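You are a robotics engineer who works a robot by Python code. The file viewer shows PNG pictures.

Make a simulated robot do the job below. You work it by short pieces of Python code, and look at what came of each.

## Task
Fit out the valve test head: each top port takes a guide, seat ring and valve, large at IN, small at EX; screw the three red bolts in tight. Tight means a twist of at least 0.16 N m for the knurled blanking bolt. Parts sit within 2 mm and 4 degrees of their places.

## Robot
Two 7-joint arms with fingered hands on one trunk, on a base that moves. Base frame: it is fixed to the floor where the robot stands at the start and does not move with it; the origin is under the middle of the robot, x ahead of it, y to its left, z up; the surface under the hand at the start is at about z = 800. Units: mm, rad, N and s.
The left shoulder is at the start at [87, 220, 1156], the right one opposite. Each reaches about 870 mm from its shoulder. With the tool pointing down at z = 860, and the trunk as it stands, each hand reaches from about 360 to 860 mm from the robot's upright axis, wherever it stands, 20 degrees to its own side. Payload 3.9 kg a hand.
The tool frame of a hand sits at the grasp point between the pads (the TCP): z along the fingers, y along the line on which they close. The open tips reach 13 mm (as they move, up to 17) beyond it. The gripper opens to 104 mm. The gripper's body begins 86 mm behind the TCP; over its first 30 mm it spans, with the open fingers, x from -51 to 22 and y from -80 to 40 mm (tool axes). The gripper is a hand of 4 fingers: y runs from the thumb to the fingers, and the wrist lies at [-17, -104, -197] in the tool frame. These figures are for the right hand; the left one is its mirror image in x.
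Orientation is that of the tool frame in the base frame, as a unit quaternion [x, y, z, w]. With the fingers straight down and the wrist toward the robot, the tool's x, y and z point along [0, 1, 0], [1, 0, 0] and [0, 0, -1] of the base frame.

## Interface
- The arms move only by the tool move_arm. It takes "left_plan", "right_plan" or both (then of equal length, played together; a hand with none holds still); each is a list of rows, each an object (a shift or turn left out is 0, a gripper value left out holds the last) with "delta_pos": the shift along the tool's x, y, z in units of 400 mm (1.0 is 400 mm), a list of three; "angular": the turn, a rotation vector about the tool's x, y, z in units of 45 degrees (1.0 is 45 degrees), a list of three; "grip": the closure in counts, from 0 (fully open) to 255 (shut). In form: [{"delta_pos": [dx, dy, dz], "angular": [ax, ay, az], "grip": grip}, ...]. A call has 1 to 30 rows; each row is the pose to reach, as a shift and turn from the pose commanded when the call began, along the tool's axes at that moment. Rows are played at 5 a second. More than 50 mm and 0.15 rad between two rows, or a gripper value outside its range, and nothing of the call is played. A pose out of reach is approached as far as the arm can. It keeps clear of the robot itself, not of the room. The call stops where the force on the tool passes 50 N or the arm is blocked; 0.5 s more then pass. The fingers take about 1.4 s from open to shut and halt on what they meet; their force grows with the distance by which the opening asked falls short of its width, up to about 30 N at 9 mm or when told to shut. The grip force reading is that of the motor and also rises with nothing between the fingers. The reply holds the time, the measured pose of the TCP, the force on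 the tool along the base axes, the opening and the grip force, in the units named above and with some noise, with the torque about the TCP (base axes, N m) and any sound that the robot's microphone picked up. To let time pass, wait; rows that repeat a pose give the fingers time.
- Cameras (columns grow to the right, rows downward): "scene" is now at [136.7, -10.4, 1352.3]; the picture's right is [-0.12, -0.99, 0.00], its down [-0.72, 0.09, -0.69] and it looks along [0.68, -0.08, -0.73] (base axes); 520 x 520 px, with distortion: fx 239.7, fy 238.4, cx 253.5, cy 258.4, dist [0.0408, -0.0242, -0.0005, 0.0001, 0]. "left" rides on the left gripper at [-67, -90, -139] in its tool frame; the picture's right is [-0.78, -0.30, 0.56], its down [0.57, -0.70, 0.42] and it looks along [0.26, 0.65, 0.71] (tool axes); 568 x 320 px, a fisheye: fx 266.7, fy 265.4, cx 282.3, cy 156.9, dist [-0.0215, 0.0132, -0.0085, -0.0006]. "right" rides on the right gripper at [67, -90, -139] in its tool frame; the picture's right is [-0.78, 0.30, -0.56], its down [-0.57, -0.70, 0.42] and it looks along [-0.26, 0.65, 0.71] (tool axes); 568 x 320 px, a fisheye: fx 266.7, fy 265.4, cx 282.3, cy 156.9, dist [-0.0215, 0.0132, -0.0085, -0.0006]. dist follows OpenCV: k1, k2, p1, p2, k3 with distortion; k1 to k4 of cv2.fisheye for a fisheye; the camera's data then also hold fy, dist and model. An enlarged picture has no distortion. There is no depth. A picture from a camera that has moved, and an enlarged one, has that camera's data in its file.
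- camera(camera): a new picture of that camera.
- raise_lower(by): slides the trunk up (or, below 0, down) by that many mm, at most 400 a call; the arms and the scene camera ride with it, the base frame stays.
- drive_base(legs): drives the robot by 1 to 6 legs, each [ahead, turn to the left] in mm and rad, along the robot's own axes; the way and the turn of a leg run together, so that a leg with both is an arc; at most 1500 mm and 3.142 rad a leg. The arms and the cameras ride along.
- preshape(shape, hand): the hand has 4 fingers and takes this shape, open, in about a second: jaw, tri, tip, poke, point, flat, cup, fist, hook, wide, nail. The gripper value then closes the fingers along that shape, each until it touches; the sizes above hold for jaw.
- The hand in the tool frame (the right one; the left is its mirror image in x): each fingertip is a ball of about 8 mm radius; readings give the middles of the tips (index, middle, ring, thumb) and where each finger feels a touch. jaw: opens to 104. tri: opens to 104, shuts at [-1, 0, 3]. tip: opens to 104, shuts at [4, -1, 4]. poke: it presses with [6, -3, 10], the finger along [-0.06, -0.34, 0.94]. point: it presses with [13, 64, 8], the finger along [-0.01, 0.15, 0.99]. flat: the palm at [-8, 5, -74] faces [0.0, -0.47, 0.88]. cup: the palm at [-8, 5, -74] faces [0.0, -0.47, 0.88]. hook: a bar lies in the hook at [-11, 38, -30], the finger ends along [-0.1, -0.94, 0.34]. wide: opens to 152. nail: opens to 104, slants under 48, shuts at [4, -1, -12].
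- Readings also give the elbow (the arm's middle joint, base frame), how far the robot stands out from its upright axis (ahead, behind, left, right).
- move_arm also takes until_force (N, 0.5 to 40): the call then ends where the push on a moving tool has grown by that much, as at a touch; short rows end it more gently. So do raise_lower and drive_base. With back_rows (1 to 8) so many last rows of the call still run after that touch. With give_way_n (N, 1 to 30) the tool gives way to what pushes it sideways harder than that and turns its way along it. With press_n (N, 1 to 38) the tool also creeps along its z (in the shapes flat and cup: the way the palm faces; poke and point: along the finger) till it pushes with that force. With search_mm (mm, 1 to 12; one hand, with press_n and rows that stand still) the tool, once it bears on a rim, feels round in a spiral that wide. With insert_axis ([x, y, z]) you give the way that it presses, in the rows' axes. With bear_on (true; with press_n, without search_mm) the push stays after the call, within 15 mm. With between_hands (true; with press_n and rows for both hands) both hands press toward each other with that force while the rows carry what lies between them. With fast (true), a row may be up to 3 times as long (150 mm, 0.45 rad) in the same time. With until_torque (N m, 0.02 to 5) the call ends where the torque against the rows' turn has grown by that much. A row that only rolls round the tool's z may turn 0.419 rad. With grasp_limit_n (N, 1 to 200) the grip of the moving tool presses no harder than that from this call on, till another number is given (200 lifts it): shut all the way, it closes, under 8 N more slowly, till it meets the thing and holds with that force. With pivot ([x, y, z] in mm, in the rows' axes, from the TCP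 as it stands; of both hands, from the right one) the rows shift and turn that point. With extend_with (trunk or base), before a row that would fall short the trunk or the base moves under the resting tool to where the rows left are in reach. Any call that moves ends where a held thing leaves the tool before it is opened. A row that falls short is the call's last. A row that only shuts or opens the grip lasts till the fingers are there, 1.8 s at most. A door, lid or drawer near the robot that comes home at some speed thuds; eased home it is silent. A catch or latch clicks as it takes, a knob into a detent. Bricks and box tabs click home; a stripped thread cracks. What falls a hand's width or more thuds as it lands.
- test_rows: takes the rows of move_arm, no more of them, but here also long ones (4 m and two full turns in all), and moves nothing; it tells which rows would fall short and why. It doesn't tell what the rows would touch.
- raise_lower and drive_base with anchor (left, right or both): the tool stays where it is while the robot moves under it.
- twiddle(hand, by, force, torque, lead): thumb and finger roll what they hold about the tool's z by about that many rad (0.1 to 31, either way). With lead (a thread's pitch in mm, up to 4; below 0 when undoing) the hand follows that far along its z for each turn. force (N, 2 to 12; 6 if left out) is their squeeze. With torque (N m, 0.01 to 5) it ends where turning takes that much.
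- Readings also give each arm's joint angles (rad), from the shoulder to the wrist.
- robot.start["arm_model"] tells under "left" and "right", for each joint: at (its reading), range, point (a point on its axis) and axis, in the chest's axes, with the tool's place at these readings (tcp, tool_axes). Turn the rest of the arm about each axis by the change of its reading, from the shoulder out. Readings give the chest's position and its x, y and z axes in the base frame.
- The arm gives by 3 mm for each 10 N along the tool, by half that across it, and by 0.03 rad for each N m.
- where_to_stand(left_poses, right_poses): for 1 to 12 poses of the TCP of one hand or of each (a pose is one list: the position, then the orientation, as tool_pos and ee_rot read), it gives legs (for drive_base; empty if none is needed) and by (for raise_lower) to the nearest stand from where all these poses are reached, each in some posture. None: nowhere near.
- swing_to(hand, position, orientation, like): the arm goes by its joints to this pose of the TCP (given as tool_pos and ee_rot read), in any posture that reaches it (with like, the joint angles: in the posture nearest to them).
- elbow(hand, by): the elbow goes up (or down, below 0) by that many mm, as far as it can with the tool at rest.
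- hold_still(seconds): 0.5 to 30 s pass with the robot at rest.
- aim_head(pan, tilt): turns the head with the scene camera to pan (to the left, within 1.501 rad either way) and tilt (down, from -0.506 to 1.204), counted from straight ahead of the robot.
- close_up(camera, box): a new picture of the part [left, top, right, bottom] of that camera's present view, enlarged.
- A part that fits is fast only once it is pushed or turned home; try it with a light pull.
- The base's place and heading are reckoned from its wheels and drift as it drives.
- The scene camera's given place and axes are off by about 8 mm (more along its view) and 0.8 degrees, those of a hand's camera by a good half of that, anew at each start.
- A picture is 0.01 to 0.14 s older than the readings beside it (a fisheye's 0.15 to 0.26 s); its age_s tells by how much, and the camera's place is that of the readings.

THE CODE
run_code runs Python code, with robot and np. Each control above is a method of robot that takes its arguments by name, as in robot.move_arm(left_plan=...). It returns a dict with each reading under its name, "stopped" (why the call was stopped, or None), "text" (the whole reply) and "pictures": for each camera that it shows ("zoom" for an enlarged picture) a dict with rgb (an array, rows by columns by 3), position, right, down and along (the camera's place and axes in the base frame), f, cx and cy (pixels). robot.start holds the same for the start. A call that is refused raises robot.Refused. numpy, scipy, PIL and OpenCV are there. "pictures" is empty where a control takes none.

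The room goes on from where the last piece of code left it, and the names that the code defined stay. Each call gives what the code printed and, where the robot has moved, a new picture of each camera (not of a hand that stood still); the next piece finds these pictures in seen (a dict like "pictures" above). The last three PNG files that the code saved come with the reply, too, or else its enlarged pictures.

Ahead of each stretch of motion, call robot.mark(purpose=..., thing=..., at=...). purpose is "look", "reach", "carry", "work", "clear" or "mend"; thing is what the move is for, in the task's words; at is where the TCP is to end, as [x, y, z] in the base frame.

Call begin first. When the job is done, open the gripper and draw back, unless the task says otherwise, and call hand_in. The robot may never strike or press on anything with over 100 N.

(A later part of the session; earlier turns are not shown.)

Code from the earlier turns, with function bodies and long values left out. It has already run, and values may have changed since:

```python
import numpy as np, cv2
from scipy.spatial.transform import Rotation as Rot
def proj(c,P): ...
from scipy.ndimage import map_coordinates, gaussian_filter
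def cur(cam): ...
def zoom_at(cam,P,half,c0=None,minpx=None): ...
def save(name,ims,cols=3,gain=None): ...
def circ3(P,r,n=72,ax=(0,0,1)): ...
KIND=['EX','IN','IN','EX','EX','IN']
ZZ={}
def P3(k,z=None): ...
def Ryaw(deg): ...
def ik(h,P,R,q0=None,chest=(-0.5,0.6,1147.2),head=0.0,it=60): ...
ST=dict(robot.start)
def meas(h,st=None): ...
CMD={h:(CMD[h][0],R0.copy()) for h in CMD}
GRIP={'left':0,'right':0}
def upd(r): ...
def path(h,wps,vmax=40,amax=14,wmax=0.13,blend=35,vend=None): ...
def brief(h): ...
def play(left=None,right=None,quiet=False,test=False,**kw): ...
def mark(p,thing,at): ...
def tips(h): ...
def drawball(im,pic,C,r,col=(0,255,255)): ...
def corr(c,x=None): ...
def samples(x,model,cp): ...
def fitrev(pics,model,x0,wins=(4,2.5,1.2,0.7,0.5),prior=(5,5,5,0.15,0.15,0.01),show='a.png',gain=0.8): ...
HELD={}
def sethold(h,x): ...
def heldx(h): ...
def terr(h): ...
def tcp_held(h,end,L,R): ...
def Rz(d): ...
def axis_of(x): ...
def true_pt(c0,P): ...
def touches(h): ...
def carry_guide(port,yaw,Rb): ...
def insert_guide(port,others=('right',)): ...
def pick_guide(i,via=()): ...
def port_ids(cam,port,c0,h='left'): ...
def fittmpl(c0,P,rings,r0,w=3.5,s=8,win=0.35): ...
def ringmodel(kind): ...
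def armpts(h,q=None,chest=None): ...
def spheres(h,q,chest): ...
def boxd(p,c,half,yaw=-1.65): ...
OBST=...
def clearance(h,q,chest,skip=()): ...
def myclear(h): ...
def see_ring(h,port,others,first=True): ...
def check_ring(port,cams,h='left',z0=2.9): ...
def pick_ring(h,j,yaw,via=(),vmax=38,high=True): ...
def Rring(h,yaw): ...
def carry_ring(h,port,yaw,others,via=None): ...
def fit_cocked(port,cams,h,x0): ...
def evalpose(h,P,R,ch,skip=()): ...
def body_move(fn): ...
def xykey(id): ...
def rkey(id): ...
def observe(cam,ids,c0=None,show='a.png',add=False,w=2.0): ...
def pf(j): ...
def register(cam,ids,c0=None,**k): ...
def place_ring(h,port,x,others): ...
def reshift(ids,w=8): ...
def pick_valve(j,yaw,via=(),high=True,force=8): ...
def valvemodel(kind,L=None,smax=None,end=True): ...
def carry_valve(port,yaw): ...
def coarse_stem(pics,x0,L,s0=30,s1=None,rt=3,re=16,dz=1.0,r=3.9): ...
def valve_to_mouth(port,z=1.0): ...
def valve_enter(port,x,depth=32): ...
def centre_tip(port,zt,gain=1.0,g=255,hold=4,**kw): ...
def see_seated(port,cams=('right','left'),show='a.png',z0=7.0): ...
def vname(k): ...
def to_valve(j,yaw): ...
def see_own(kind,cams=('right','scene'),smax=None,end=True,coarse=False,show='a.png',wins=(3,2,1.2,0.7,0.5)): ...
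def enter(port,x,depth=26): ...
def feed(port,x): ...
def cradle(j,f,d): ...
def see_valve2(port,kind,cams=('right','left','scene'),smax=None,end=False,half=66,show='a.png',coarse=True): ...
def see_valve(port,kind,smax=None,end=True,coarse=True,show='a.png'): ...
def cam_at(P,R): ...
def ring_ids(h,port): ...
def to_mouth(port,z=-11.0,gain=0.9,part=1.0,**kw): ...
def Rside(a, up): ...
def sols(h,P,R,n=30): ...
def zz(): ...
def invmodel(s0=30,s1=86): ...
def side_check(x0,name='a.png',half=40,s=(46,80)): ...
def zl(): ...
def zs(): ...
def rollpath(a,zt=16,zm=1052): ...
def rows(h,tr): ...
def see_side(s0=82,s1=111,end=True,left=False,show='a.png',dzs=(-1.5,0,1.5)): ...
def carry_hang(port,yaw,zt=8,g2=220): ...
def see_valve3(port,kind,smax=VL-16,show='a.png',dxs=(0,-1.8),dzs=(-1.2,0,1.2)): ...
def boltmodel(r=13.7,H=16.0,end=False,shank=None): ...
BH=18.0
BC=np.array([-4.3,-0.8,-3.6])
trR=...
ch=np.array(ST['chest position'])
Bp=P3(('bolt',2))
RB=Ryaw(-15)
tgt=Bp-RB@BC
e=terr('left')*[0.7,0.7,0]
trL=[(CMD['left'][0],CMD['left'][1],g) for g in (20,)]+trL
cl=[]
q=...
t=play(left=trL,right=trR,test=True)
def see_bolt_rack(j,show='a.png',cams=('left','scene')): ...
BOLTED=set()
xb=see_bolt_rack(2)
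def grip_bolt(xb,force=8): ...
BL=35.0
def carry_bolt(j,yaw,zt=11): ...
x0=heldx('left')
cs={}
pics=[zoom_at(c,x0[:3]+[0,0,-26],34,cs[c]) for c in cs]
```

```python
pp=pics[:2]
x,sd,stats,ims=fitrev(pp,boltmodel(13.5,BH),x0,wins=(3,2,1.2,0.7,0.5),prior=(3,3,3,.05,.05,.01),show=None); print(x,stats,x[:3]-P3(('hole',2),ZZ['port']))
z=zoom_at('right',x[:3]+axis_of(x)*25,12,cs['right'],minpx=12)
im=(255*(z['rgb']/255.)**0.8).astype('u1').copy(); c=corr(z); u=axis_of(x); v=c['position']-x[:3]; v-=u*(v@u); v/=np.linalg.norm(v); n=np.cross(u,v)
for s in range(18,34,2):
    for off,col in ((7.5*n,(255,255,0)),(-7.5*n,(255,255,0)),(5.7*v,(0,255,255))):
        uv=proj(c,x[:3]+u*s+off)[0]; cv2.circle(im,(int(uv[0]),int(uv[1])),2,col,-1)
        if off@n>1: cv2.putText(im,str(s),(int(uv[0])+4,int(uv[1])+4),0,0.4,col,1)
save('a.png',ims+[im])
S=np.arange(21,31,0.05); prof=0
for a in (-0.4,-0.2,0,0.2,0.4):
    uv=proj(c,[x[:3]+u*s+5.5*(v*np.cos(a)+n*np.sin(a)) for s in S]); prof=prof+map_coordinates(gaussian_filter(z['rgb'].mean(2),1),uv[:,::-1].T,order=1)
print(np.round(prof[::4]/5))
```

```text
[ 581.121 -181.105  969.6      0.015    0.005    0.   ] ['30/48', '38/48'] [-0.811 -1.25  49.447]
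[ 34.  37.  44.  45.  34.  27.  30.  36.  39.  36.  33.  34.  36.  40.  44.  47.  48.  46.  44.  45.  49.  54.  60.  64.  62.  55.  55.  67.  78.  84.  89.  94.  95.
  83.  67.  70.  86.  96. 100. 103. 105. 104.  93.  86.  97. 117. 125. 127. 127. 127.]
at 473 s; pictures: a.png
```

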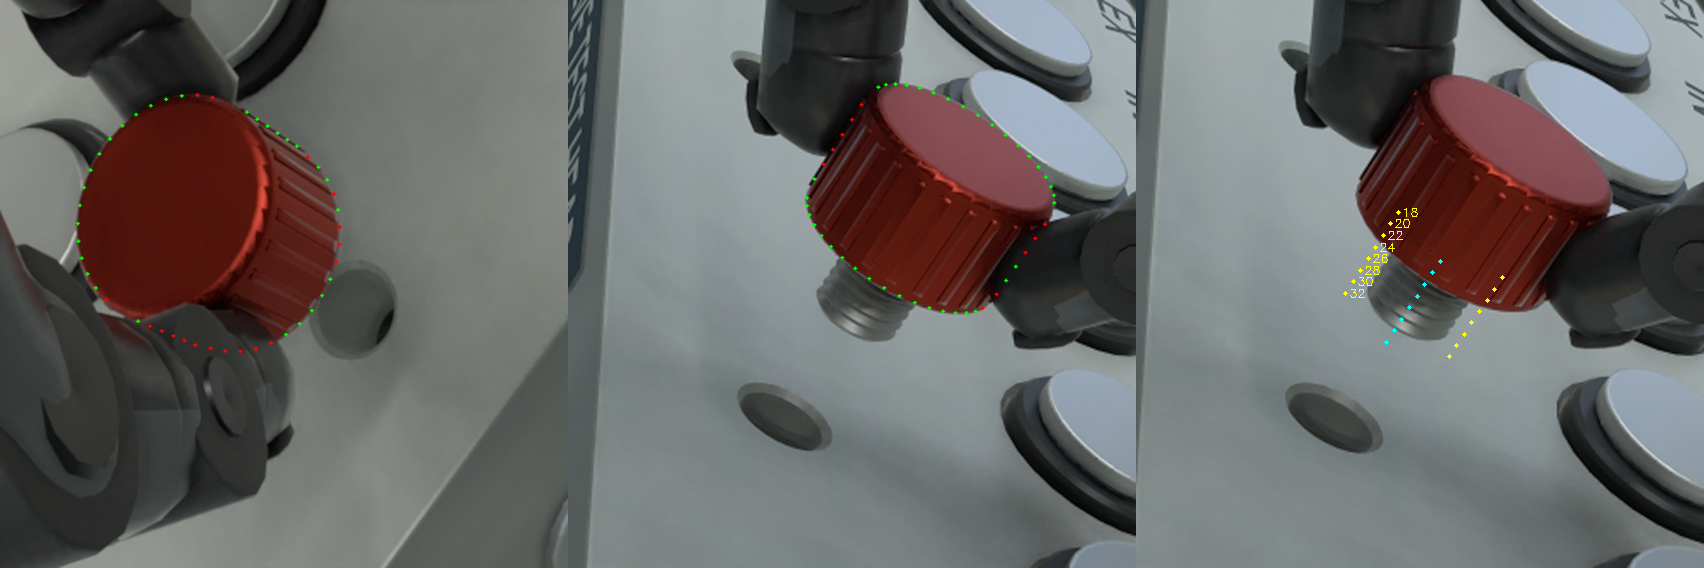

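```python
BL=30.0; sethold('left',x)
def see_bolt(j,x0=None,show='a.png',reg=True,prior=(3,3,3,.05,.05,.01),wins=(2.5,1.5,0.8,0.5)):
    x0=heldx('left') if x0 is None else x0; pp=[]
    for c in ('left','right'):
        k=cur(c)
        if reg:
            idl=[('hole',i) for i in range(3) if i not in BOLTED and (i!=j or reg=='own')]
            k=register(c,idl,c0=k,verbose=False) if idl else k
        pp.append(zoom_at(c,x0[:3]+[0,0,-16],34,k))
    x,sd,stats,ims=fitrev(pp,boltmodel(13.5,BH),x0,wins=wins,prior=prior,show=None)
    Hp=P3(('hole',j),ZZ['port'])
    for p,im in zip(pp,ims):
        for uv in proj(corr(p),circ3(Hp,7.0,24)): cv2.circle(im,(int(round(uv[0])),int(round(uv[1]))),1,(255,255,0),-1)
    save(show,ims)
    print(' bolt top-hole',x[:3]-Hp,'slope',x[3:5],stats,'tip-hole',x[:3]+axis_of(x)*BL-Hp,'in tool',CMD['left'][1].T@(x[:3]-meas('left')[0])); return x
def bolt_down(j,x,zt=2.5):
    h='left'; Hp=P3(('hole',j),ZZ['port']); P,R=CMD[h]; d=Hp+[0,0,zt]-(x[:3]+axis_of(x)*BL); d[:2]*=0.75
    tr=[(P+d*[sx,sx,sz],R,255) for sx,sz in ((0.4,0.15),(0.8,0.45),(1,0.75),(1,0.95),(1,1))]
    play(left=tr+[tr[-1]]*3)
bolt_down(2,x)
x=see_bolt(2,reg='own')
```

```text
held {'top': array([-5.124, -0.566, -3.9  ]), 'ax': array([0.011, 0.011, 1.   ])}
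[left t=474.5] pos [ 584.8 -176.1  947.4] err [-0.947 -0.659  4.108] rot [-0.38  0.17 -0.  ] F [-0.3, 0.1, -0.2] T [0.02, 0.0, -0.01] gap 23.1 gf 8.1 stop: None
left no features
right no features
 bolt top-hole [-0.368  0.196 33.442] slope [0.013 0.006] ['17/48', '38/48'] tip-hole [0.022 0.371 3.445] in tool [-4.593 -1.428 -6.195]
at 475 s; pictures: scene, left, a.png
```

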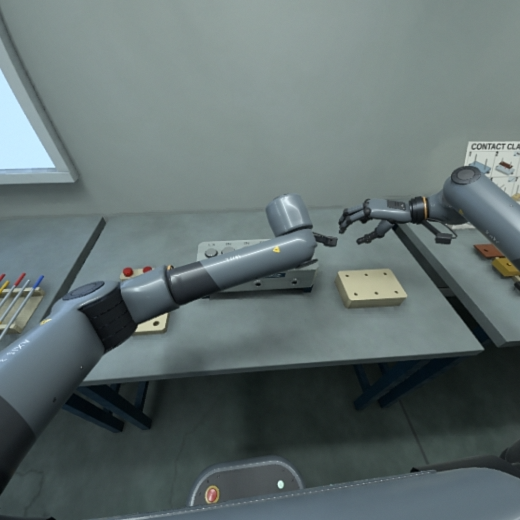

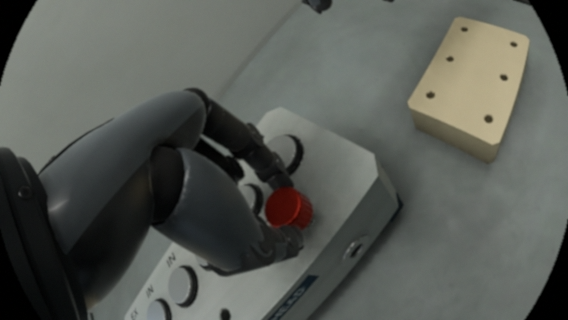

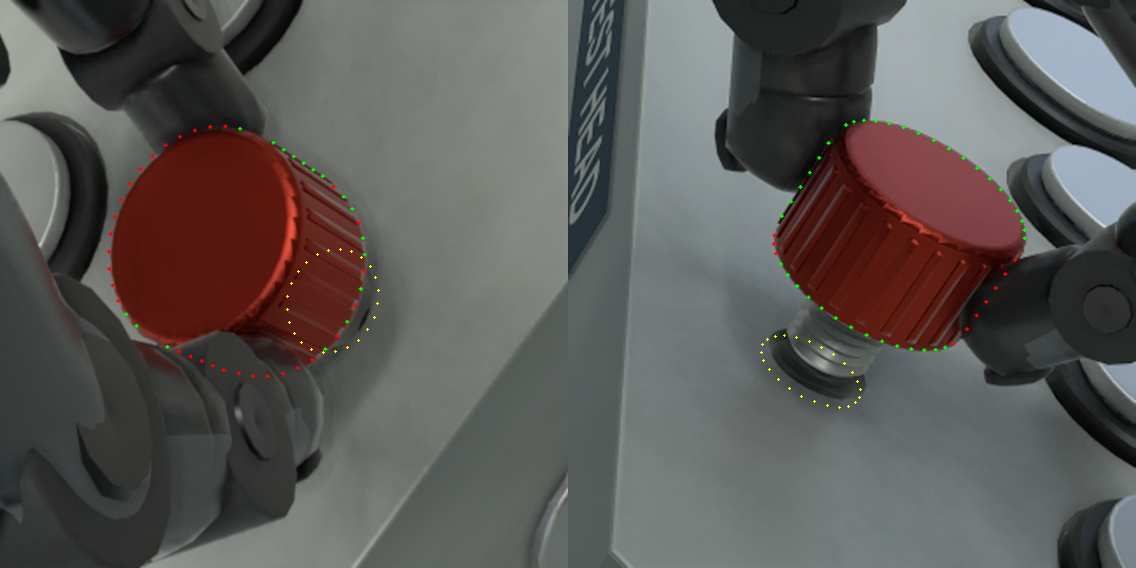

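```python
P,R=CMD['left']; z0=meas('left')[0][2]
tr=[(P+[0,0,-z],R,255) for z in np.arange(1.2,11,1.2)]
r=play(left=tr,until_force=3); print('down',z0-meas('left')[0][2],ST['left_fingertips'],ST.get('left_touch'))
x=see_bolt(2,reg=False)
```

```text
[left t=476.7] pos [ 584.9 -175.5  940.6] err [0. 0. 0.] rot [0. 0. 0.] F [0.0, -0.6, 1.1] T [-0.01, 0.02, -0.01] gap 22.6 gf 7.9 stop: stopped in row 9 (left hand): the force on the tool changed by as much as was asked; the commanded pose now lies on the row's line, as far along as the tool got
down 6.7999999999999545 [[-7.5, 16.8, 4.8], [11.2, -1.4, -56.5], [30.3, -3.2, -64.1], [-0.2, -19.9, 3.0]] [[-7.3, 11.4, 4.9], None, None, [-0.8, -13.9, 3.2]]
 bolt top-hole [-0.335 -0.526 27.036] slope [ 0.006 -0.   ] ['9/48', '39/48'] tip-hole [-0.156 -0.54  -2.963] in tool [-5.868 -0.929 -6.547]
at 477 s; pictures: scene, left, a.png
```

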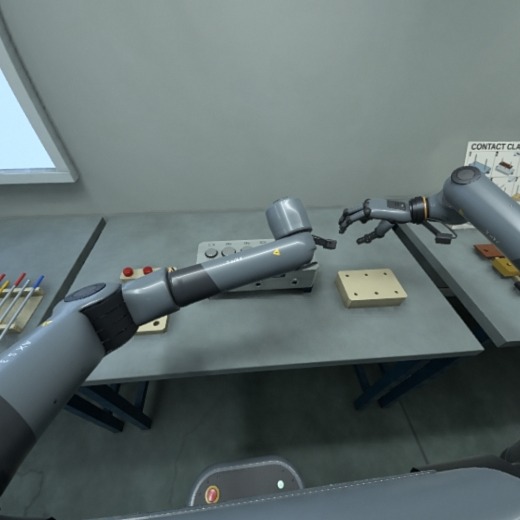

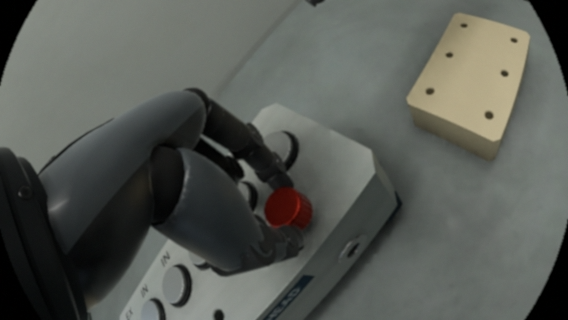

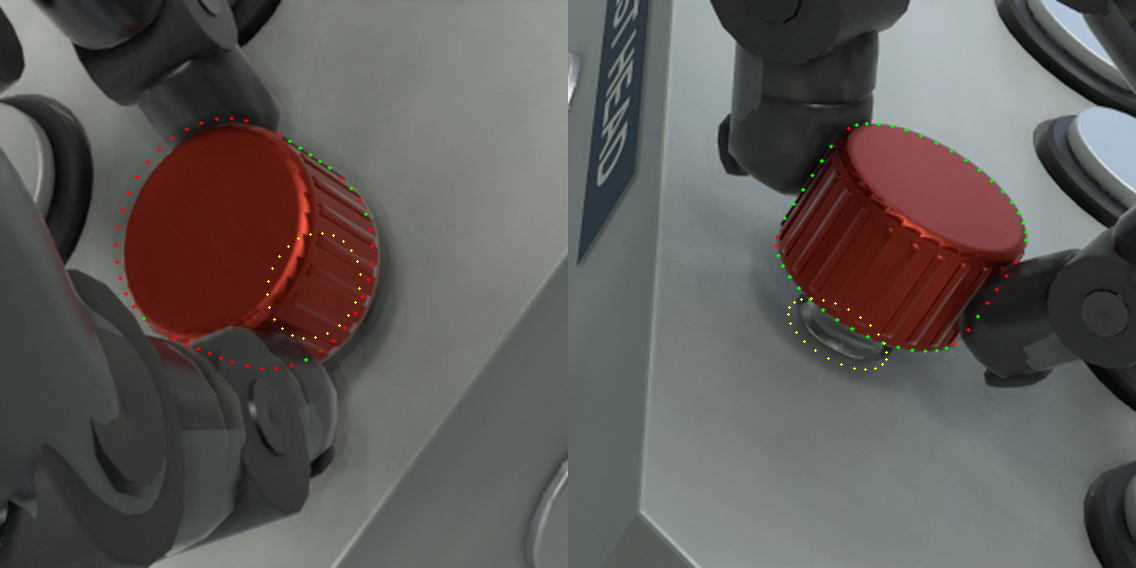

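```python
mark('work','red bolt',meas('left')[0]+[0,0,-8.5])
def twid(by,**kw):
    z0=meas('left')[0]; t0=ST['clock'] if 'clock' in ST else None
    r=upd(robot.twiddle(hand='left',by=by,**kw)); CMD['left']=meas('left')
    print([l for l in r['text'].split('\n') if not l.startswith(('right','trunk','robot x','stands','chest','head pan'))]); print('moved',meas('left')[0]-z0); return r
r=twid(6.3,force=6,lead=1.75,torque=0.12)
x=see_bolt(2,x0=np.r_[x[:2],x[2]-1.5,0,0,0],reg=False)
```

```text
['clock: 521.7', 'left_tool_pos: [582.1, -180.3, 939.8]', 'left_ee_rot: [0.999, 0.033, 0.003, 0.004]', 'left_ft_force: [0.3, -0.1, 0.1]', 'left_mean force: [-0.51, 0.2, -0.33]', 'left_wrist_torque: [0.02, -0.01, 0.04]', 'left_finger_gap: 30.7', 'left_finger_force: 0.0', 'left_shape: tip', 'left_fingertips: [[-9.8, 22.1, 4.0], [10.6, -3.3, -46.0], [29.6, -6.9, -54.3], [-0.5, -24.8, 2.7]]', 'left_joint angles: [1.182, 0.213, -0.96, 1.265, 1.333, -1.126, -0.412]', 'left_elbow: [367.3, 198.7, 1109.3]', 'fingers rolled: 6.301', 'strokes: 6']
moved [-2.8 -4.8 -0.8]
 bolt top-hole [-0.013 -0.141 24.348] slope [-0.007  0.018] ['24/48', '15/48'] tip-hole [-0.217  0.402 -5.646] in tool [-0.133 -0.276 -4.704]
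at 522 s; pictures: scene, left, a.png
```

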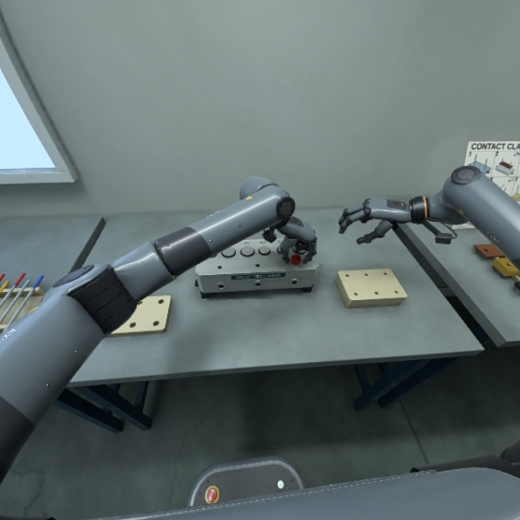

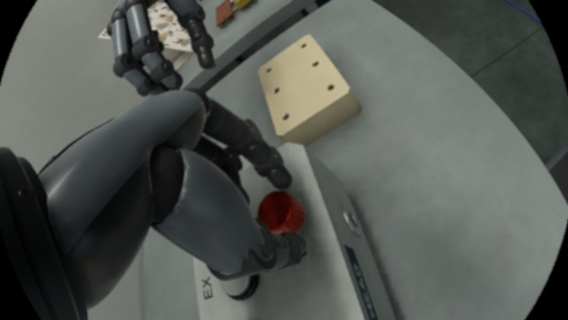

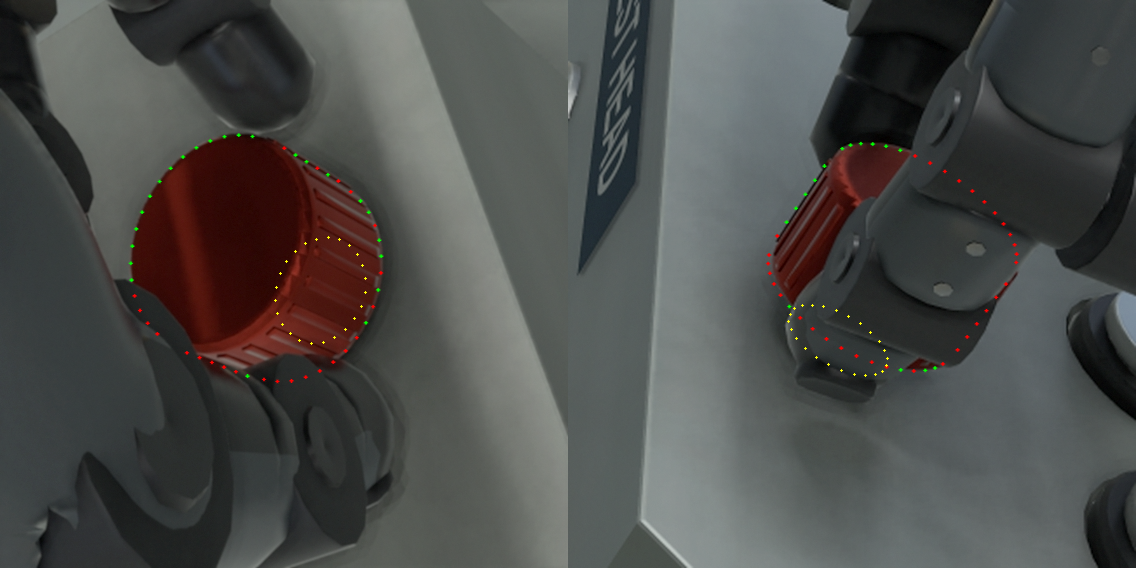

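```python
print([l for l in r['text'].split('\n') if 'allow' in l])
BP=np.array([-4.3,-0.3,0.])
def yaw_of(R): return np.degrees(np.arctan2(R[1,1],R[0,1]))
def pose_on(A,yaw): R=Ryaw(yaw); return A-R@BP,R
ch=np.array(ST['chest position'])
for j,ys in ((2,(15,-100,-110,-120)),(1,(40,-130,-150)),(0,(60,-150,-170))):
    A=P3(('hole',j),938.)
    for y in ys:
        y0=yaw_of(CMD['left'][1]); seq=[(*pose_on(A+[0,0,30],y0),160),(*pose_on(A,y0),160)]+[(*pose_on(A,v),160) for v in np.linspace(y0,y,12)[1:]]
        q=np.array(ST['left_joint angles']); cl=[]
        for w in seq: q,e_=ik('left',w[0],w[1],q,chest=ch); cl.append(clearance('left',q,ch,skip=('hand',))[0])
        print(j,y,play(left=seq,test=True).split('\n')[0][:150],q.round(2),round(e_,1),min(cl))
```

```text
[]
2 15 every row is in reach [ 1.13 -0.04 -1.1   1.25  0.35 -1.69  1.57] 0.0 91
2 -100 every row is in reach [ 1.26  0.12 -0.91  1.03  1.51 -1.24 -0.78] 0.0 91
2 -110 every row is in reach [ 1.34  0.03 -0.88  0.82  1.6  -1.34 -1.04] 0.0 91
2 -120 every row is in reach [ 1.51 -0.16 -0.74  0.36  1.6  -1.46 -1.39] 1.3 91
1 40 every row is in reach [ 1.15  0.21 -1.18  1.48  0.55 -1.93  1.98] 0.0 91
1 -130 every row is in reach [ 1.29  0.21 -0.86  0.9   1.72 -1.61 -1.4 ] 0.0 91
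1 -150 every row is in reach [ 1.45 -0.03 -0.76  0.45  1.59 -1.83 -1.86] 6.3 91
0 60 every row is in reach [ 1.32  0.53 -1.38  1.67  0.97 -1.92  2.4 ] 0.0 91
0 -150 every row is in reach [ 1.26  0.35 -0.87  0.93  1.76 -1.87 -1.78] 0.0 91
0 -170 every row is in reach [ 1.43  0.26 -1.13  0.72  1.89 -1.95 -2.16] 0.1 91
at 522 s; pictures: scene
```

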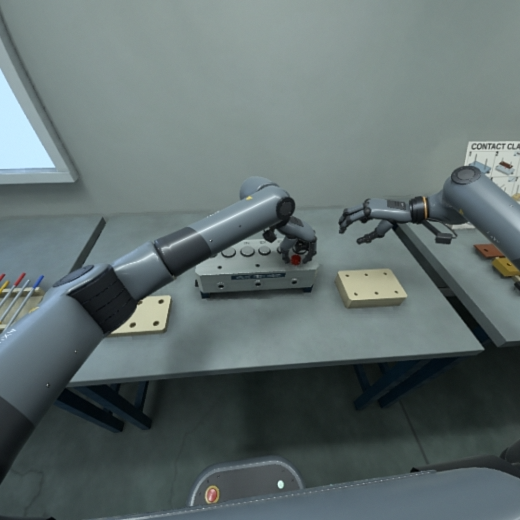

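```python
def see_own_bolt(show='a.png',top=None,zprior=1.5):
    P,R=meas('left'); x0=np.r_[P+R@(np.array([-4.3,-0.3,-3.]) if top is None else top),0,0,0]
    p=zoom_at('left',x0[:3]+[0,0,-9],26)
    M=boltmodel(13.5,BH); M[0]['span']=70
    best=None
    for dz in (-1.5,1.0):
        x,sd,stats,ims=fitrev([p],M,x0+[0,0,dz,0,0,0],wins=(3.5,2,1.0,0.5),prior=(5,5,zprior*3,.002,.002,.01),show=None); sc=int(stats[0].split('/')[0])
        if best is None or sc>best[0]: best=(sc,x,ims)
    sc,x,ims=best; t=R.T@(x[:3]-P)
    if show: save(show,ims+[(255*(zoom_at('right',x0[:3]+[0,0,-12],30)['rgb']/255.)**0.8).astype('u1')])
    print(' own: top in tool',t,'n',sc,'top above block',x[2]-ZZ['port']); return t,sc
def sweep(y0,y1,step):
    n=int(np.ceil(abs(y1-y0)/step+1.1)); w=np.ones(n); w[0]=0.5; w[-1]=0.4
    return np.cumsum(w)/w.sum()
def turn_rows(y1,dA=(0,0,0),g=255,step=17.):
    P,R=CMD['left']; A=P+R@BP; y0=yaw_of(R); R0_=Ryaw(y0); tilt=Rot.from_matrix(R@R0_.T).as_rotvec(); tr=[]
    for s in sweep(y0,y1,step):
        Rk=Rz(0)@Rot.from_rotvec(tilt*(1-s)).as_matrix()@Ryaw(y0+(y1-y0)*s); tr.append((A+np.array(dA)*s-Rk@BP,Rk,g))
    return tr
t,sc=see_own_bolt(top=np.array([-0.1,-0.3,-4.]))
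P,R=meas('left'); dA=R@(t-np.array([-4.3,-0.3,-2.4])); print('dA',dA,'tilt',np.degrees(Rot.from_matrix(R@Ryaw(yaw_of(R)).T).as_rotvec()))
```

```text
own: top in tool [ 0.549  1.01  -2.858] n 29 top above block 22.51595465040498
dA [ 4.922 -0.983  0.496] tilt [-0.447 -0.359  0.001]
at 522 s; pictures: a.png
```

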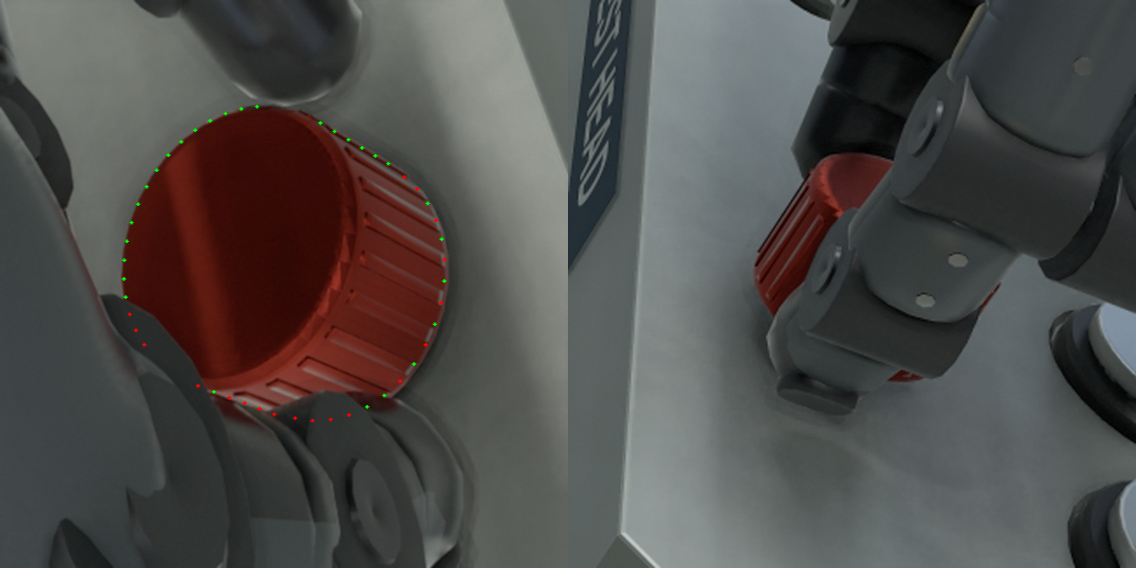

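```python
GRIP['left']=175; dA=meas('left')[1]@np.array([4.5,0.65,-1.0])
tr=turn_rows(18,dA,g=160,step=19); print(len(tr),[round(yaw_of(t_[1])) for t_ in tr])
try:
    play(left=tr+[tr[-1]]*2)
except robot.Refused as e_:
    print('refused',e_); raise
print(ST['left_joint angles'],ST['left_fingertips'],yaw_of(meas('left')[1]))
t,sc=see_own_bolt(show='b.png')
x=see_bolt(2,x0=np.r_[P3(('hole',2),ZZ['port']+24.3),0,0,0],reg=False,prior=(3,3,3,.002,.002,.01))
```

```text
7 [-77, -60, -42, -24, -7, 11, 18]
[left t=523.7] pos [ 579.6 -175.3  940.4] err [-1.673  1.146 -0.404] rot [ 0.11  0.35 -0.02] F [0.7, 0.0, -0.8] T [0.0, 0.01, -0.01] gap 37.0 gf 0.1 stop: None
[1.168, -0.051, -1.119, 1.229, 0.389, -1.717, 1.623] [[-9.3, 25.8, 4.5], [10.6, -3.3, -46.0], [29.6, -6.9, -54.3], [0.1, -27.7, 3.9]] 17.979491171705412
 own: top in tool [-5.206  1.868 -1.886] n 36 top above block 22.10411244022714
 bolt top-hole [-0.303 -1.775 26.686] slope [-0. -0.] ['17/48', '44/48'] tip-hole [-0.304 -1.78  -3.314] in tool [-6.648 -0.027 -6.438]
at 524 s; pictures: scene, left, b.png, a.png
```

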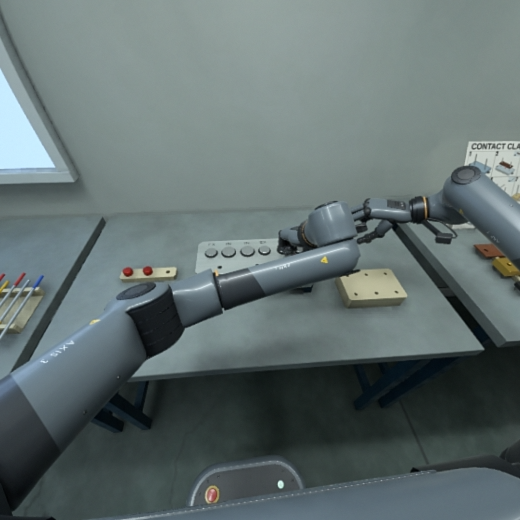

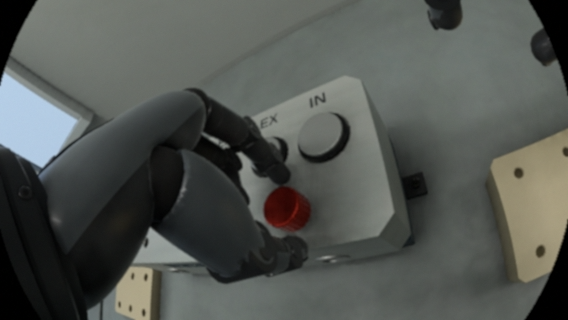

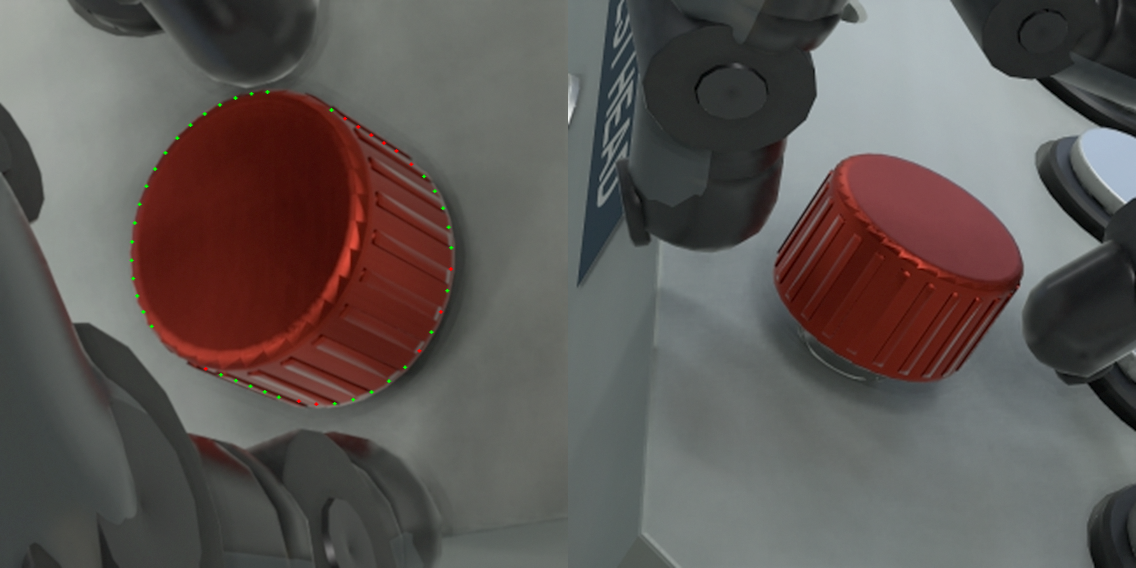

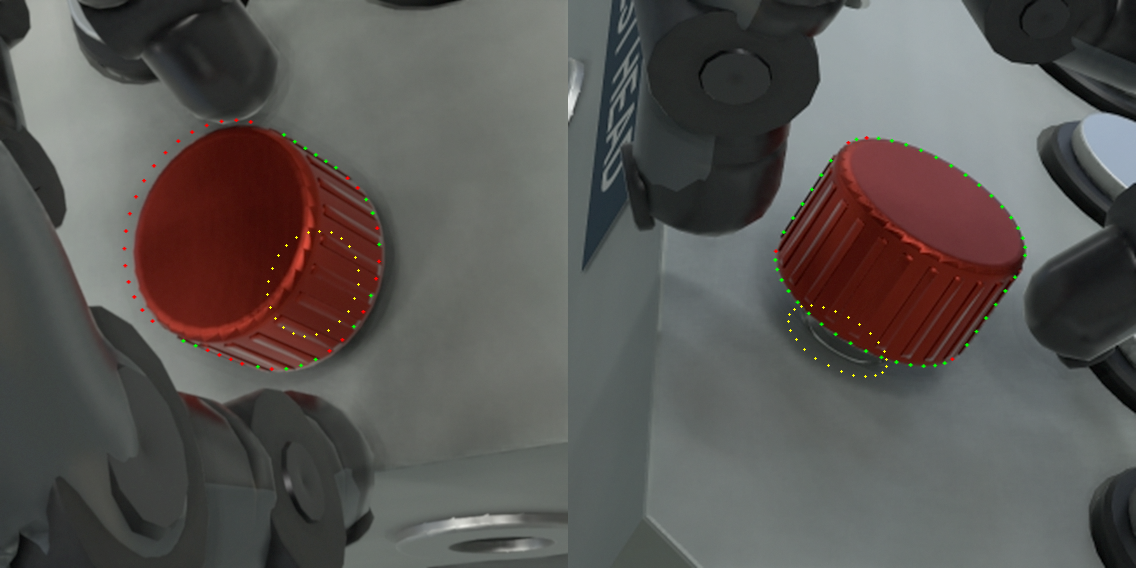

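```python
def side_bolt(j,z0,show='a.png',ref=None):
    k=cur('right'); c=corr(k); Hp=P3(('hole',j),ZZ['port']); v=Hp-c['position']; v[2]=0; v/=np.linalg.norm(v); n=np.array([v[1],-v[0],0])
    def constrained(P,x):   # slide along the view ray to the known range
        r=x[:3]-c['position']; t=((P-c['position'])@v)/(r@v); Q=c['position']+r*t; return (Q-P)@n,Q[2]-ZZ['port']
    refs=[]; ims=[]
    for p in (ref or {2:(4,5),1:(2,3),0:(0,1)}[j]):
        Pp=P3(('port',p)); pic=zoom_at('right',Pp+[0,0,5],26,k)
        xv,sd,stats,im=fitrev([pic],valvemodel(KIND[p])[:2],np.r_[Pp+[0,0,6.75],0,0,0],wins=(1.5,1,0.6,0.4),prior=(1,1,1,.002,.002,.01),show=None)
        r=xv[:3]-c['position']; v2=Pp-c['position']; v2[2]=0; v2/=np.linalg.norm(v2); Q=c['position']+r*((Pp-c['position'])@v2)/(r@v2)
        if int(stats[0].split('/')[0])>=20: refs.append(((Q-Pp)@np.array([v2[1],-v2[0],0]),Q[2]-ZZ['port']-6.75))
    o=np.mean(refs,0) if refs else np.zeros(2)
    pic=zoom_at('right',Hp+[0,0,z0-10],36,k); best=None
    for dz in (-1.2,1.2):
        x,sd,stats,im=fitrev([pic],boltmodel(13.5,BH),np.r_[Hp+[0,0,z0+dz+o[1]],0,0,0],wins=(2.5,1.5,0.8,0.5),prior=(1.5,1.5,3,.002,.002,.01),show=None); sc=int(stats[0].split('/')[0])
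        if best is None or sc>best[0]: best=(sc,x,im)
    sc,x,im=best; a,b=constrained(Hp,x); im=im[0]
    for t in tips('left')[[0,3]]: drawball(im,pic,t+n*o[0]+[0,0,o[1]],7.5)
    if show: save(show,[im])
    print(' side: refs',np.round(refs,2).tolist(),'lateral',round(a-o[0],2),'top above block',round(b-o[1],2),'n',sc); return b-o[1]
zt=side_bolt(2,24.5)
print('tips z above block',tips('left')[[0,3]][:,2]-ZZ['port'])
```

```text
side: refs [[-0.09, 1.72]] lateral 0.49 top above block 24.07 n 41
tips z above block [15.58 16.49]
at 524 s; pictures: a.png
```

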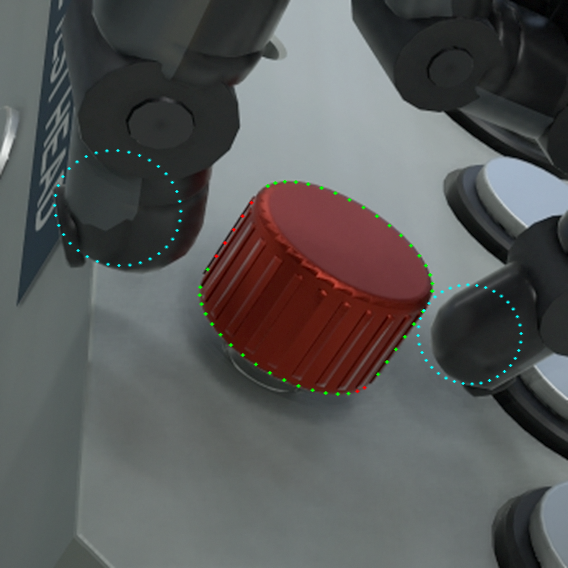

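```python
PITCH=1.75
def stroke(y1,force=7,tq=0.14,step=17.,dz=0.0):
    P,R=CMD['left']; y0=yaw_of(R)
    play(left=[(P,R,255)],grasp_limit_n=force,quiet=True); g0=(ST['left_finger_gap'],ST['left_finger_force'],ST.get('left_touch'))
    assert 20<ST['left_finger_gap']<29, g0
    tr=turn_rows(y1,(0,0,-PITCH*(y0-y1)/360+dz),step=step)
    r=play(left=tr,until_torque=tq,quiet=True); ya=yaw_of(meas('left')[1])
    print(f" t={ST['clock']} turned {y0-ya:.0f} grip {g0[:2]} ->",ST['left_finger_gap'],'F',ST['left_ft_force'],'T',ST['left_wrist_torque'],'touch',[v for v in ST['left_touch'] if v],r['stopped'])
    return y0-ya,r['stopped']
def back(y0,dA=(0,0,0)):
    P,R=CMD['left']; tr=turn_rows(y0,dA,g=165,step=19)
    play(left=[(P,R,165)]+tr,quiet=True); assert not ST['stopped']
TURNED=0
a,s=stroke(-102); TURNED+=a
t,sc=see_own_bolt(show='b.png')
if not s:
    back(18); brief('left'); t,sc=see_own_bolt(show='c.png'); zt=side_bolt(2,24.3)
```

```text
t=527.5 turned 120 grip (21.6, 6.9) -> 21.8 F [-0.6, 0.7, 0.2] T [0.01, 0.01, 0.03] touch [[-6.8, 11.4, 4.2], [-0.9, -15.8, 3.2]] None
 own: top in tool [-4.636 -1.808 -1.858] n 34 top above block 22.009423785750073
[left t=530.8] pos [ 579.9 -176.8  939.1] err [-1.373 -0.354 -1.121] rot [0.04 0.25 0.23] F [0.4, 0.6, 0.3] T [-0.03, 0.02, 0.01] gap 35.6 gf 0.1 stop: None
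 own: top in tool [-0.688  3.091 -2.344] n 35 top above block 21.277857653676165
 side: refs [[-0.42, 1.1]] lateral 0.49 top above block 23.49 n 47
at 531 s; pictures: scene, b.png, c.png, a.png
```

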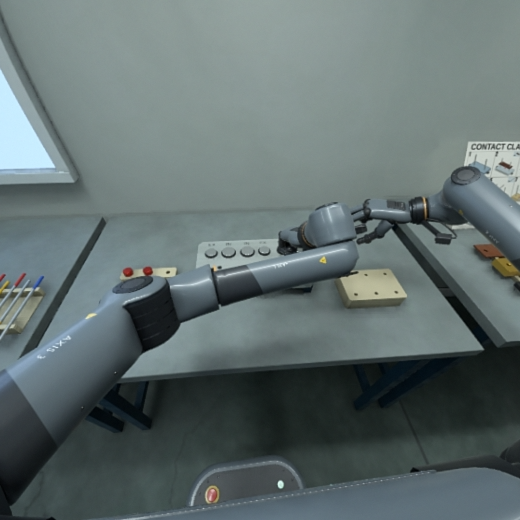

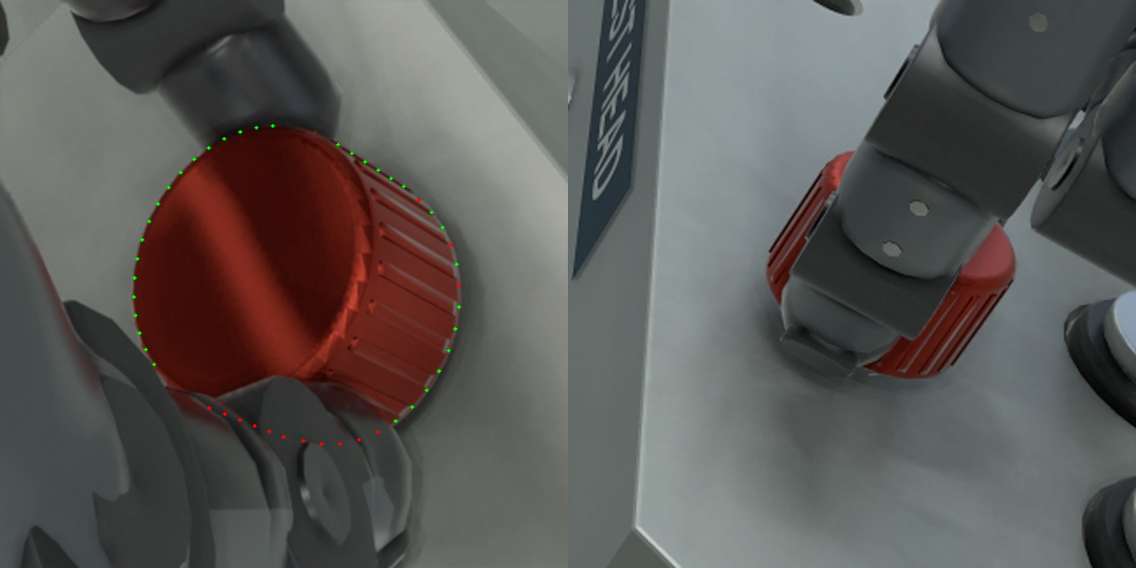

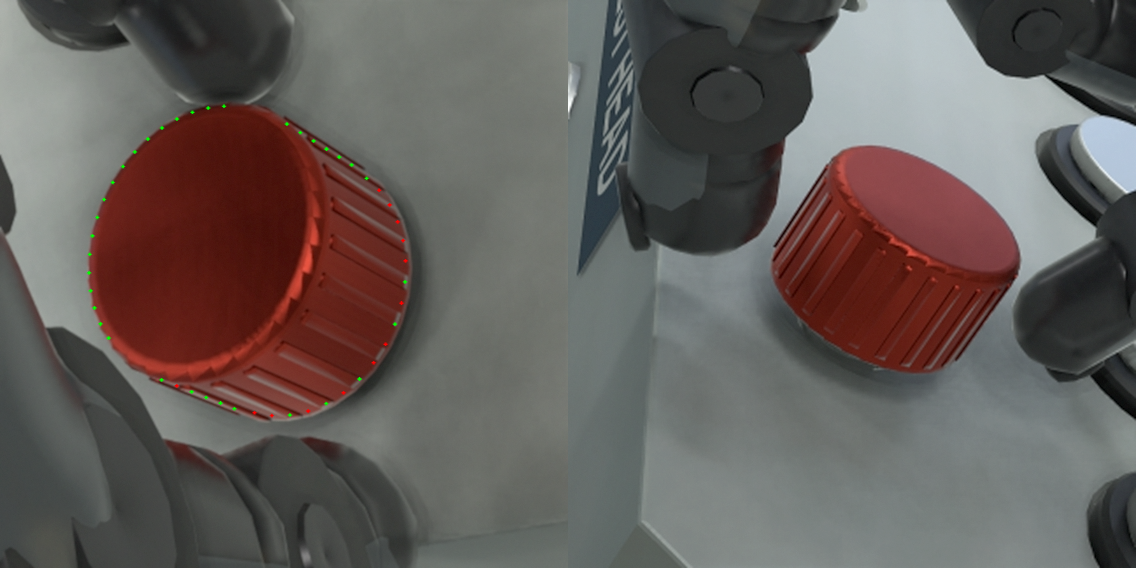

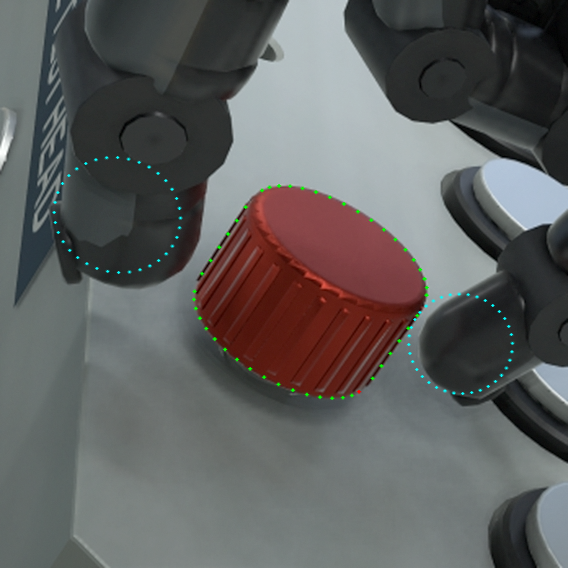

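```python
import io,contextlib
TT=np.array([-4.3,-0.3,-2.0])
def quiet_own(show=None):
    with contextlib.redirect_stdout(io.StringIO()): return see_own_bolt(show=show)
def stroke(y1,force=7,tq=0.14,step=17.):
    P,R=CMD['left']; y0=yaw_of(R)
    play(left=[(P,R,255)],grasp_limit_n=force,quiet=True); g0=(ST['left_finger_gap'],ST['left_finger_force'])
    assert 19<ST['left_finger_gap']<29, g0
    t,sc=quiet_own(); assert sc>=20 and np.abs(t-TT).max()<6.5,(t,sc)
    dA=R@(t-TT)*[0.3,0.3,0.25]+[0,0,-PITCH*(y0-y1)/360]
    r=play(left=turn_rows(y1,dA,step=step),until_torque=tq,quiet=True); ya=yaw_of(meas('left')[1])
    t2,sc2=quiet_own()
    print(f" t={ST['clock']} turned {y0-ya:.0f} grip {g0} start {(t-TT).round(1)} end {(t2-TT).round(1)} F",ST['left_ft_force'],'Tz',ST['left_wrist_torque'][2],r['stopped'])
    return y0-ya,r['stopped'],(meas('left')[1]@(t2-TT)*[0.2,0.2,0.25] if sc2>=20 else np.zeros(3))
for k in range(4):
    a,s,dA=stroke(-102); TURNED+=a
    if s: break
    back(18,dA)
zt=side_bolt(2,21.5); print(TURNED)
```

```text
t=534.7 turned 120 grip (22.8, 7.1) start [ 1.2  1.3 -2.2] end [ 0.2 -1.  -1.1] F [-0.5, 0.4, -0.4] Tz 0.04 None
 t=541.6 turned 120 grip (22.4, 7.0) start [0.3 0.2 0.6] end [-0.8 -0.6  1. ] F [1.2, -0.6, 0.5] Tz 0.02 None
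 t=548.6 turned 120 grip (20.8, 7.0) start [ 0.9 -0.4  0.9] end [-0.1 -1.2  0.1] F [-0.3, -2.1, -0.6] Tz 0.03 None
 t=555.6 turned 120 grip (20.8, 3.6) start [-1.8  1.   2.6] end [-0.7 -0.6 -1.4] F [-1.0, -2.5, 1.1] Tz 0.03 None
 side: refs [[-0.41, 1.23]] lateral 0.55 top above block 21.18 n 47
600.1379884330798
at 559 s; pictures: scene, a.png
```

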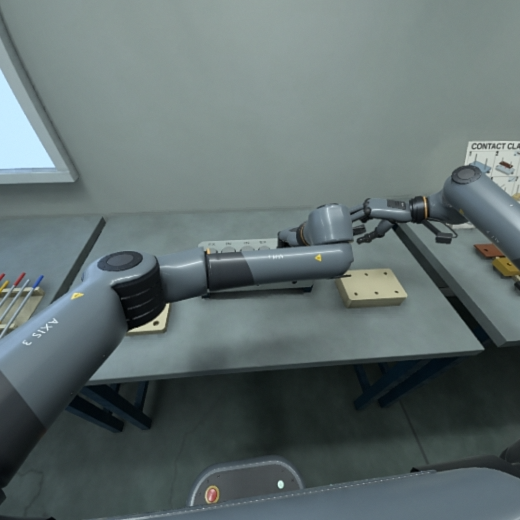

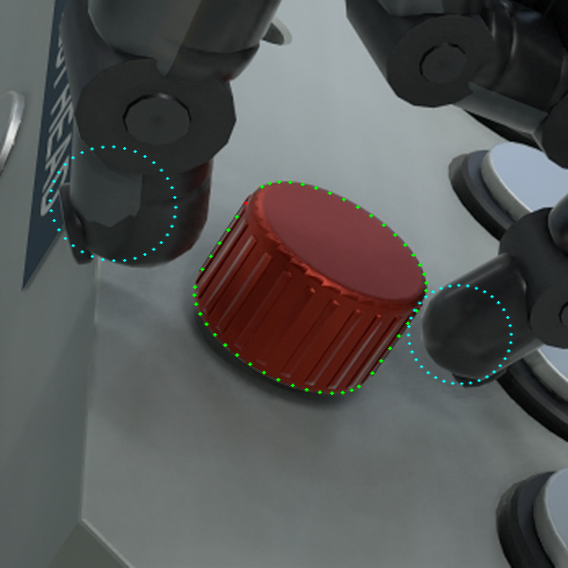

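```python
print(ST['left_joint angles'],ST['left_elbow'])
for k in range(4):
    a,s,dA=stroke(-102); TURNED+=a
    if s: break
    back(18,dA)
zt=side_bolt(2,19); print(TURNED,ST['left_joint angles'],ST['left_elbow'],tips('left')[[0,3]][:,2]-ZZ['port'])
```

```text
[1.337, 0.065, -1.325, 1.3, 0.663, -1.641, 1.794] [366.7, 140.2, 1132.5]
 t=562.4 turned 120 grip (19.8, 6.6) start [-1.6 -0.1 -2.1] end [-1.  -1.  -0.3] F [2.7, -3.3, 0.3] Tz 0.04 None
 t=570.2 turned 120 grip (25.0, 6.9) start [-0.9  0.7 -1.3] end [-0.6 -0.3 -1.4] F [1.8, -1.7, -0.8] Tz 0.03 None
 t=577.9 turned 120 grip (23.4, 3.7) start [-1.2  1.  -1.7] end [-0.5 -0.7  1.7] F [-1.8, 0.5, 0.7] Tz 0.06 None
 t=585.0 turned 120 grip (23.2, 3.8) start [0.4 1.9 0.7] end [-1.3 -1.7  1.5] F [-1.4, -0.3, 1.9] Tz 0.05 None
 side: refs [[-0.27, 1.19]] lateral 0.53 top above block 18.92 n 45
1080.2402923772152 [1.445, 0.103, -1.44, 1.312, 0.812, -1.564, 1.866] [371.5, 144.7, 1160.8] [10.797 12.   ]
at 588 s; pictures: scene, a.png
```

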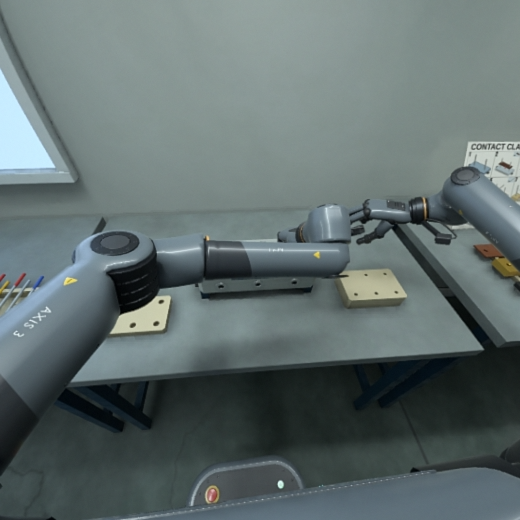

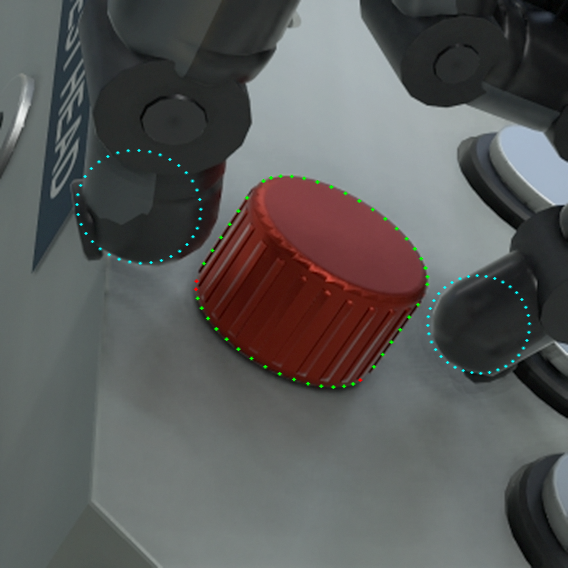

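```python
TT=np.array([-4.3,-0.3,-1.3])
for k in range(3):
    a,s,dA=stroke(-102,force=8,tq=0.12,step=10); TURNED+=a
    if s: break
    back(18,dA)
print(TURNED,ST['left_wrist_torque'],ST['left_finger_force'],ST['left_touch']); t,sc=see_own_bolt(show='b.png'); zt=side_bolt(2,18)
```

```text
t=594.9 turned 118 grip (22.7, 8.0) start [-0.4 -0.6 -2. ] end [-5.2  0.3  2.5] F [3.6, -3.9, 2.2] Tz 0.08 stopped in row 14 (left hand): the torque grew by the amount asked; the commanded pose is now the measured one
1197.9985721923285 [0.02, -0.04, 0.08] 8.0 [[-8.8, 10.9, 4.1], None, None, [-3.2, -13.4, 1.5]]
 own: top in tool [-9.509  0.028  1.245] n 17 top above block 14.982450667478133
 side: refs [[-0.38, 1.3], [-0.64, 0.85]] lateral -0.36 top above block 18.33 n 24
at 595 s; pictures: scene, left, b.png, a.png
```

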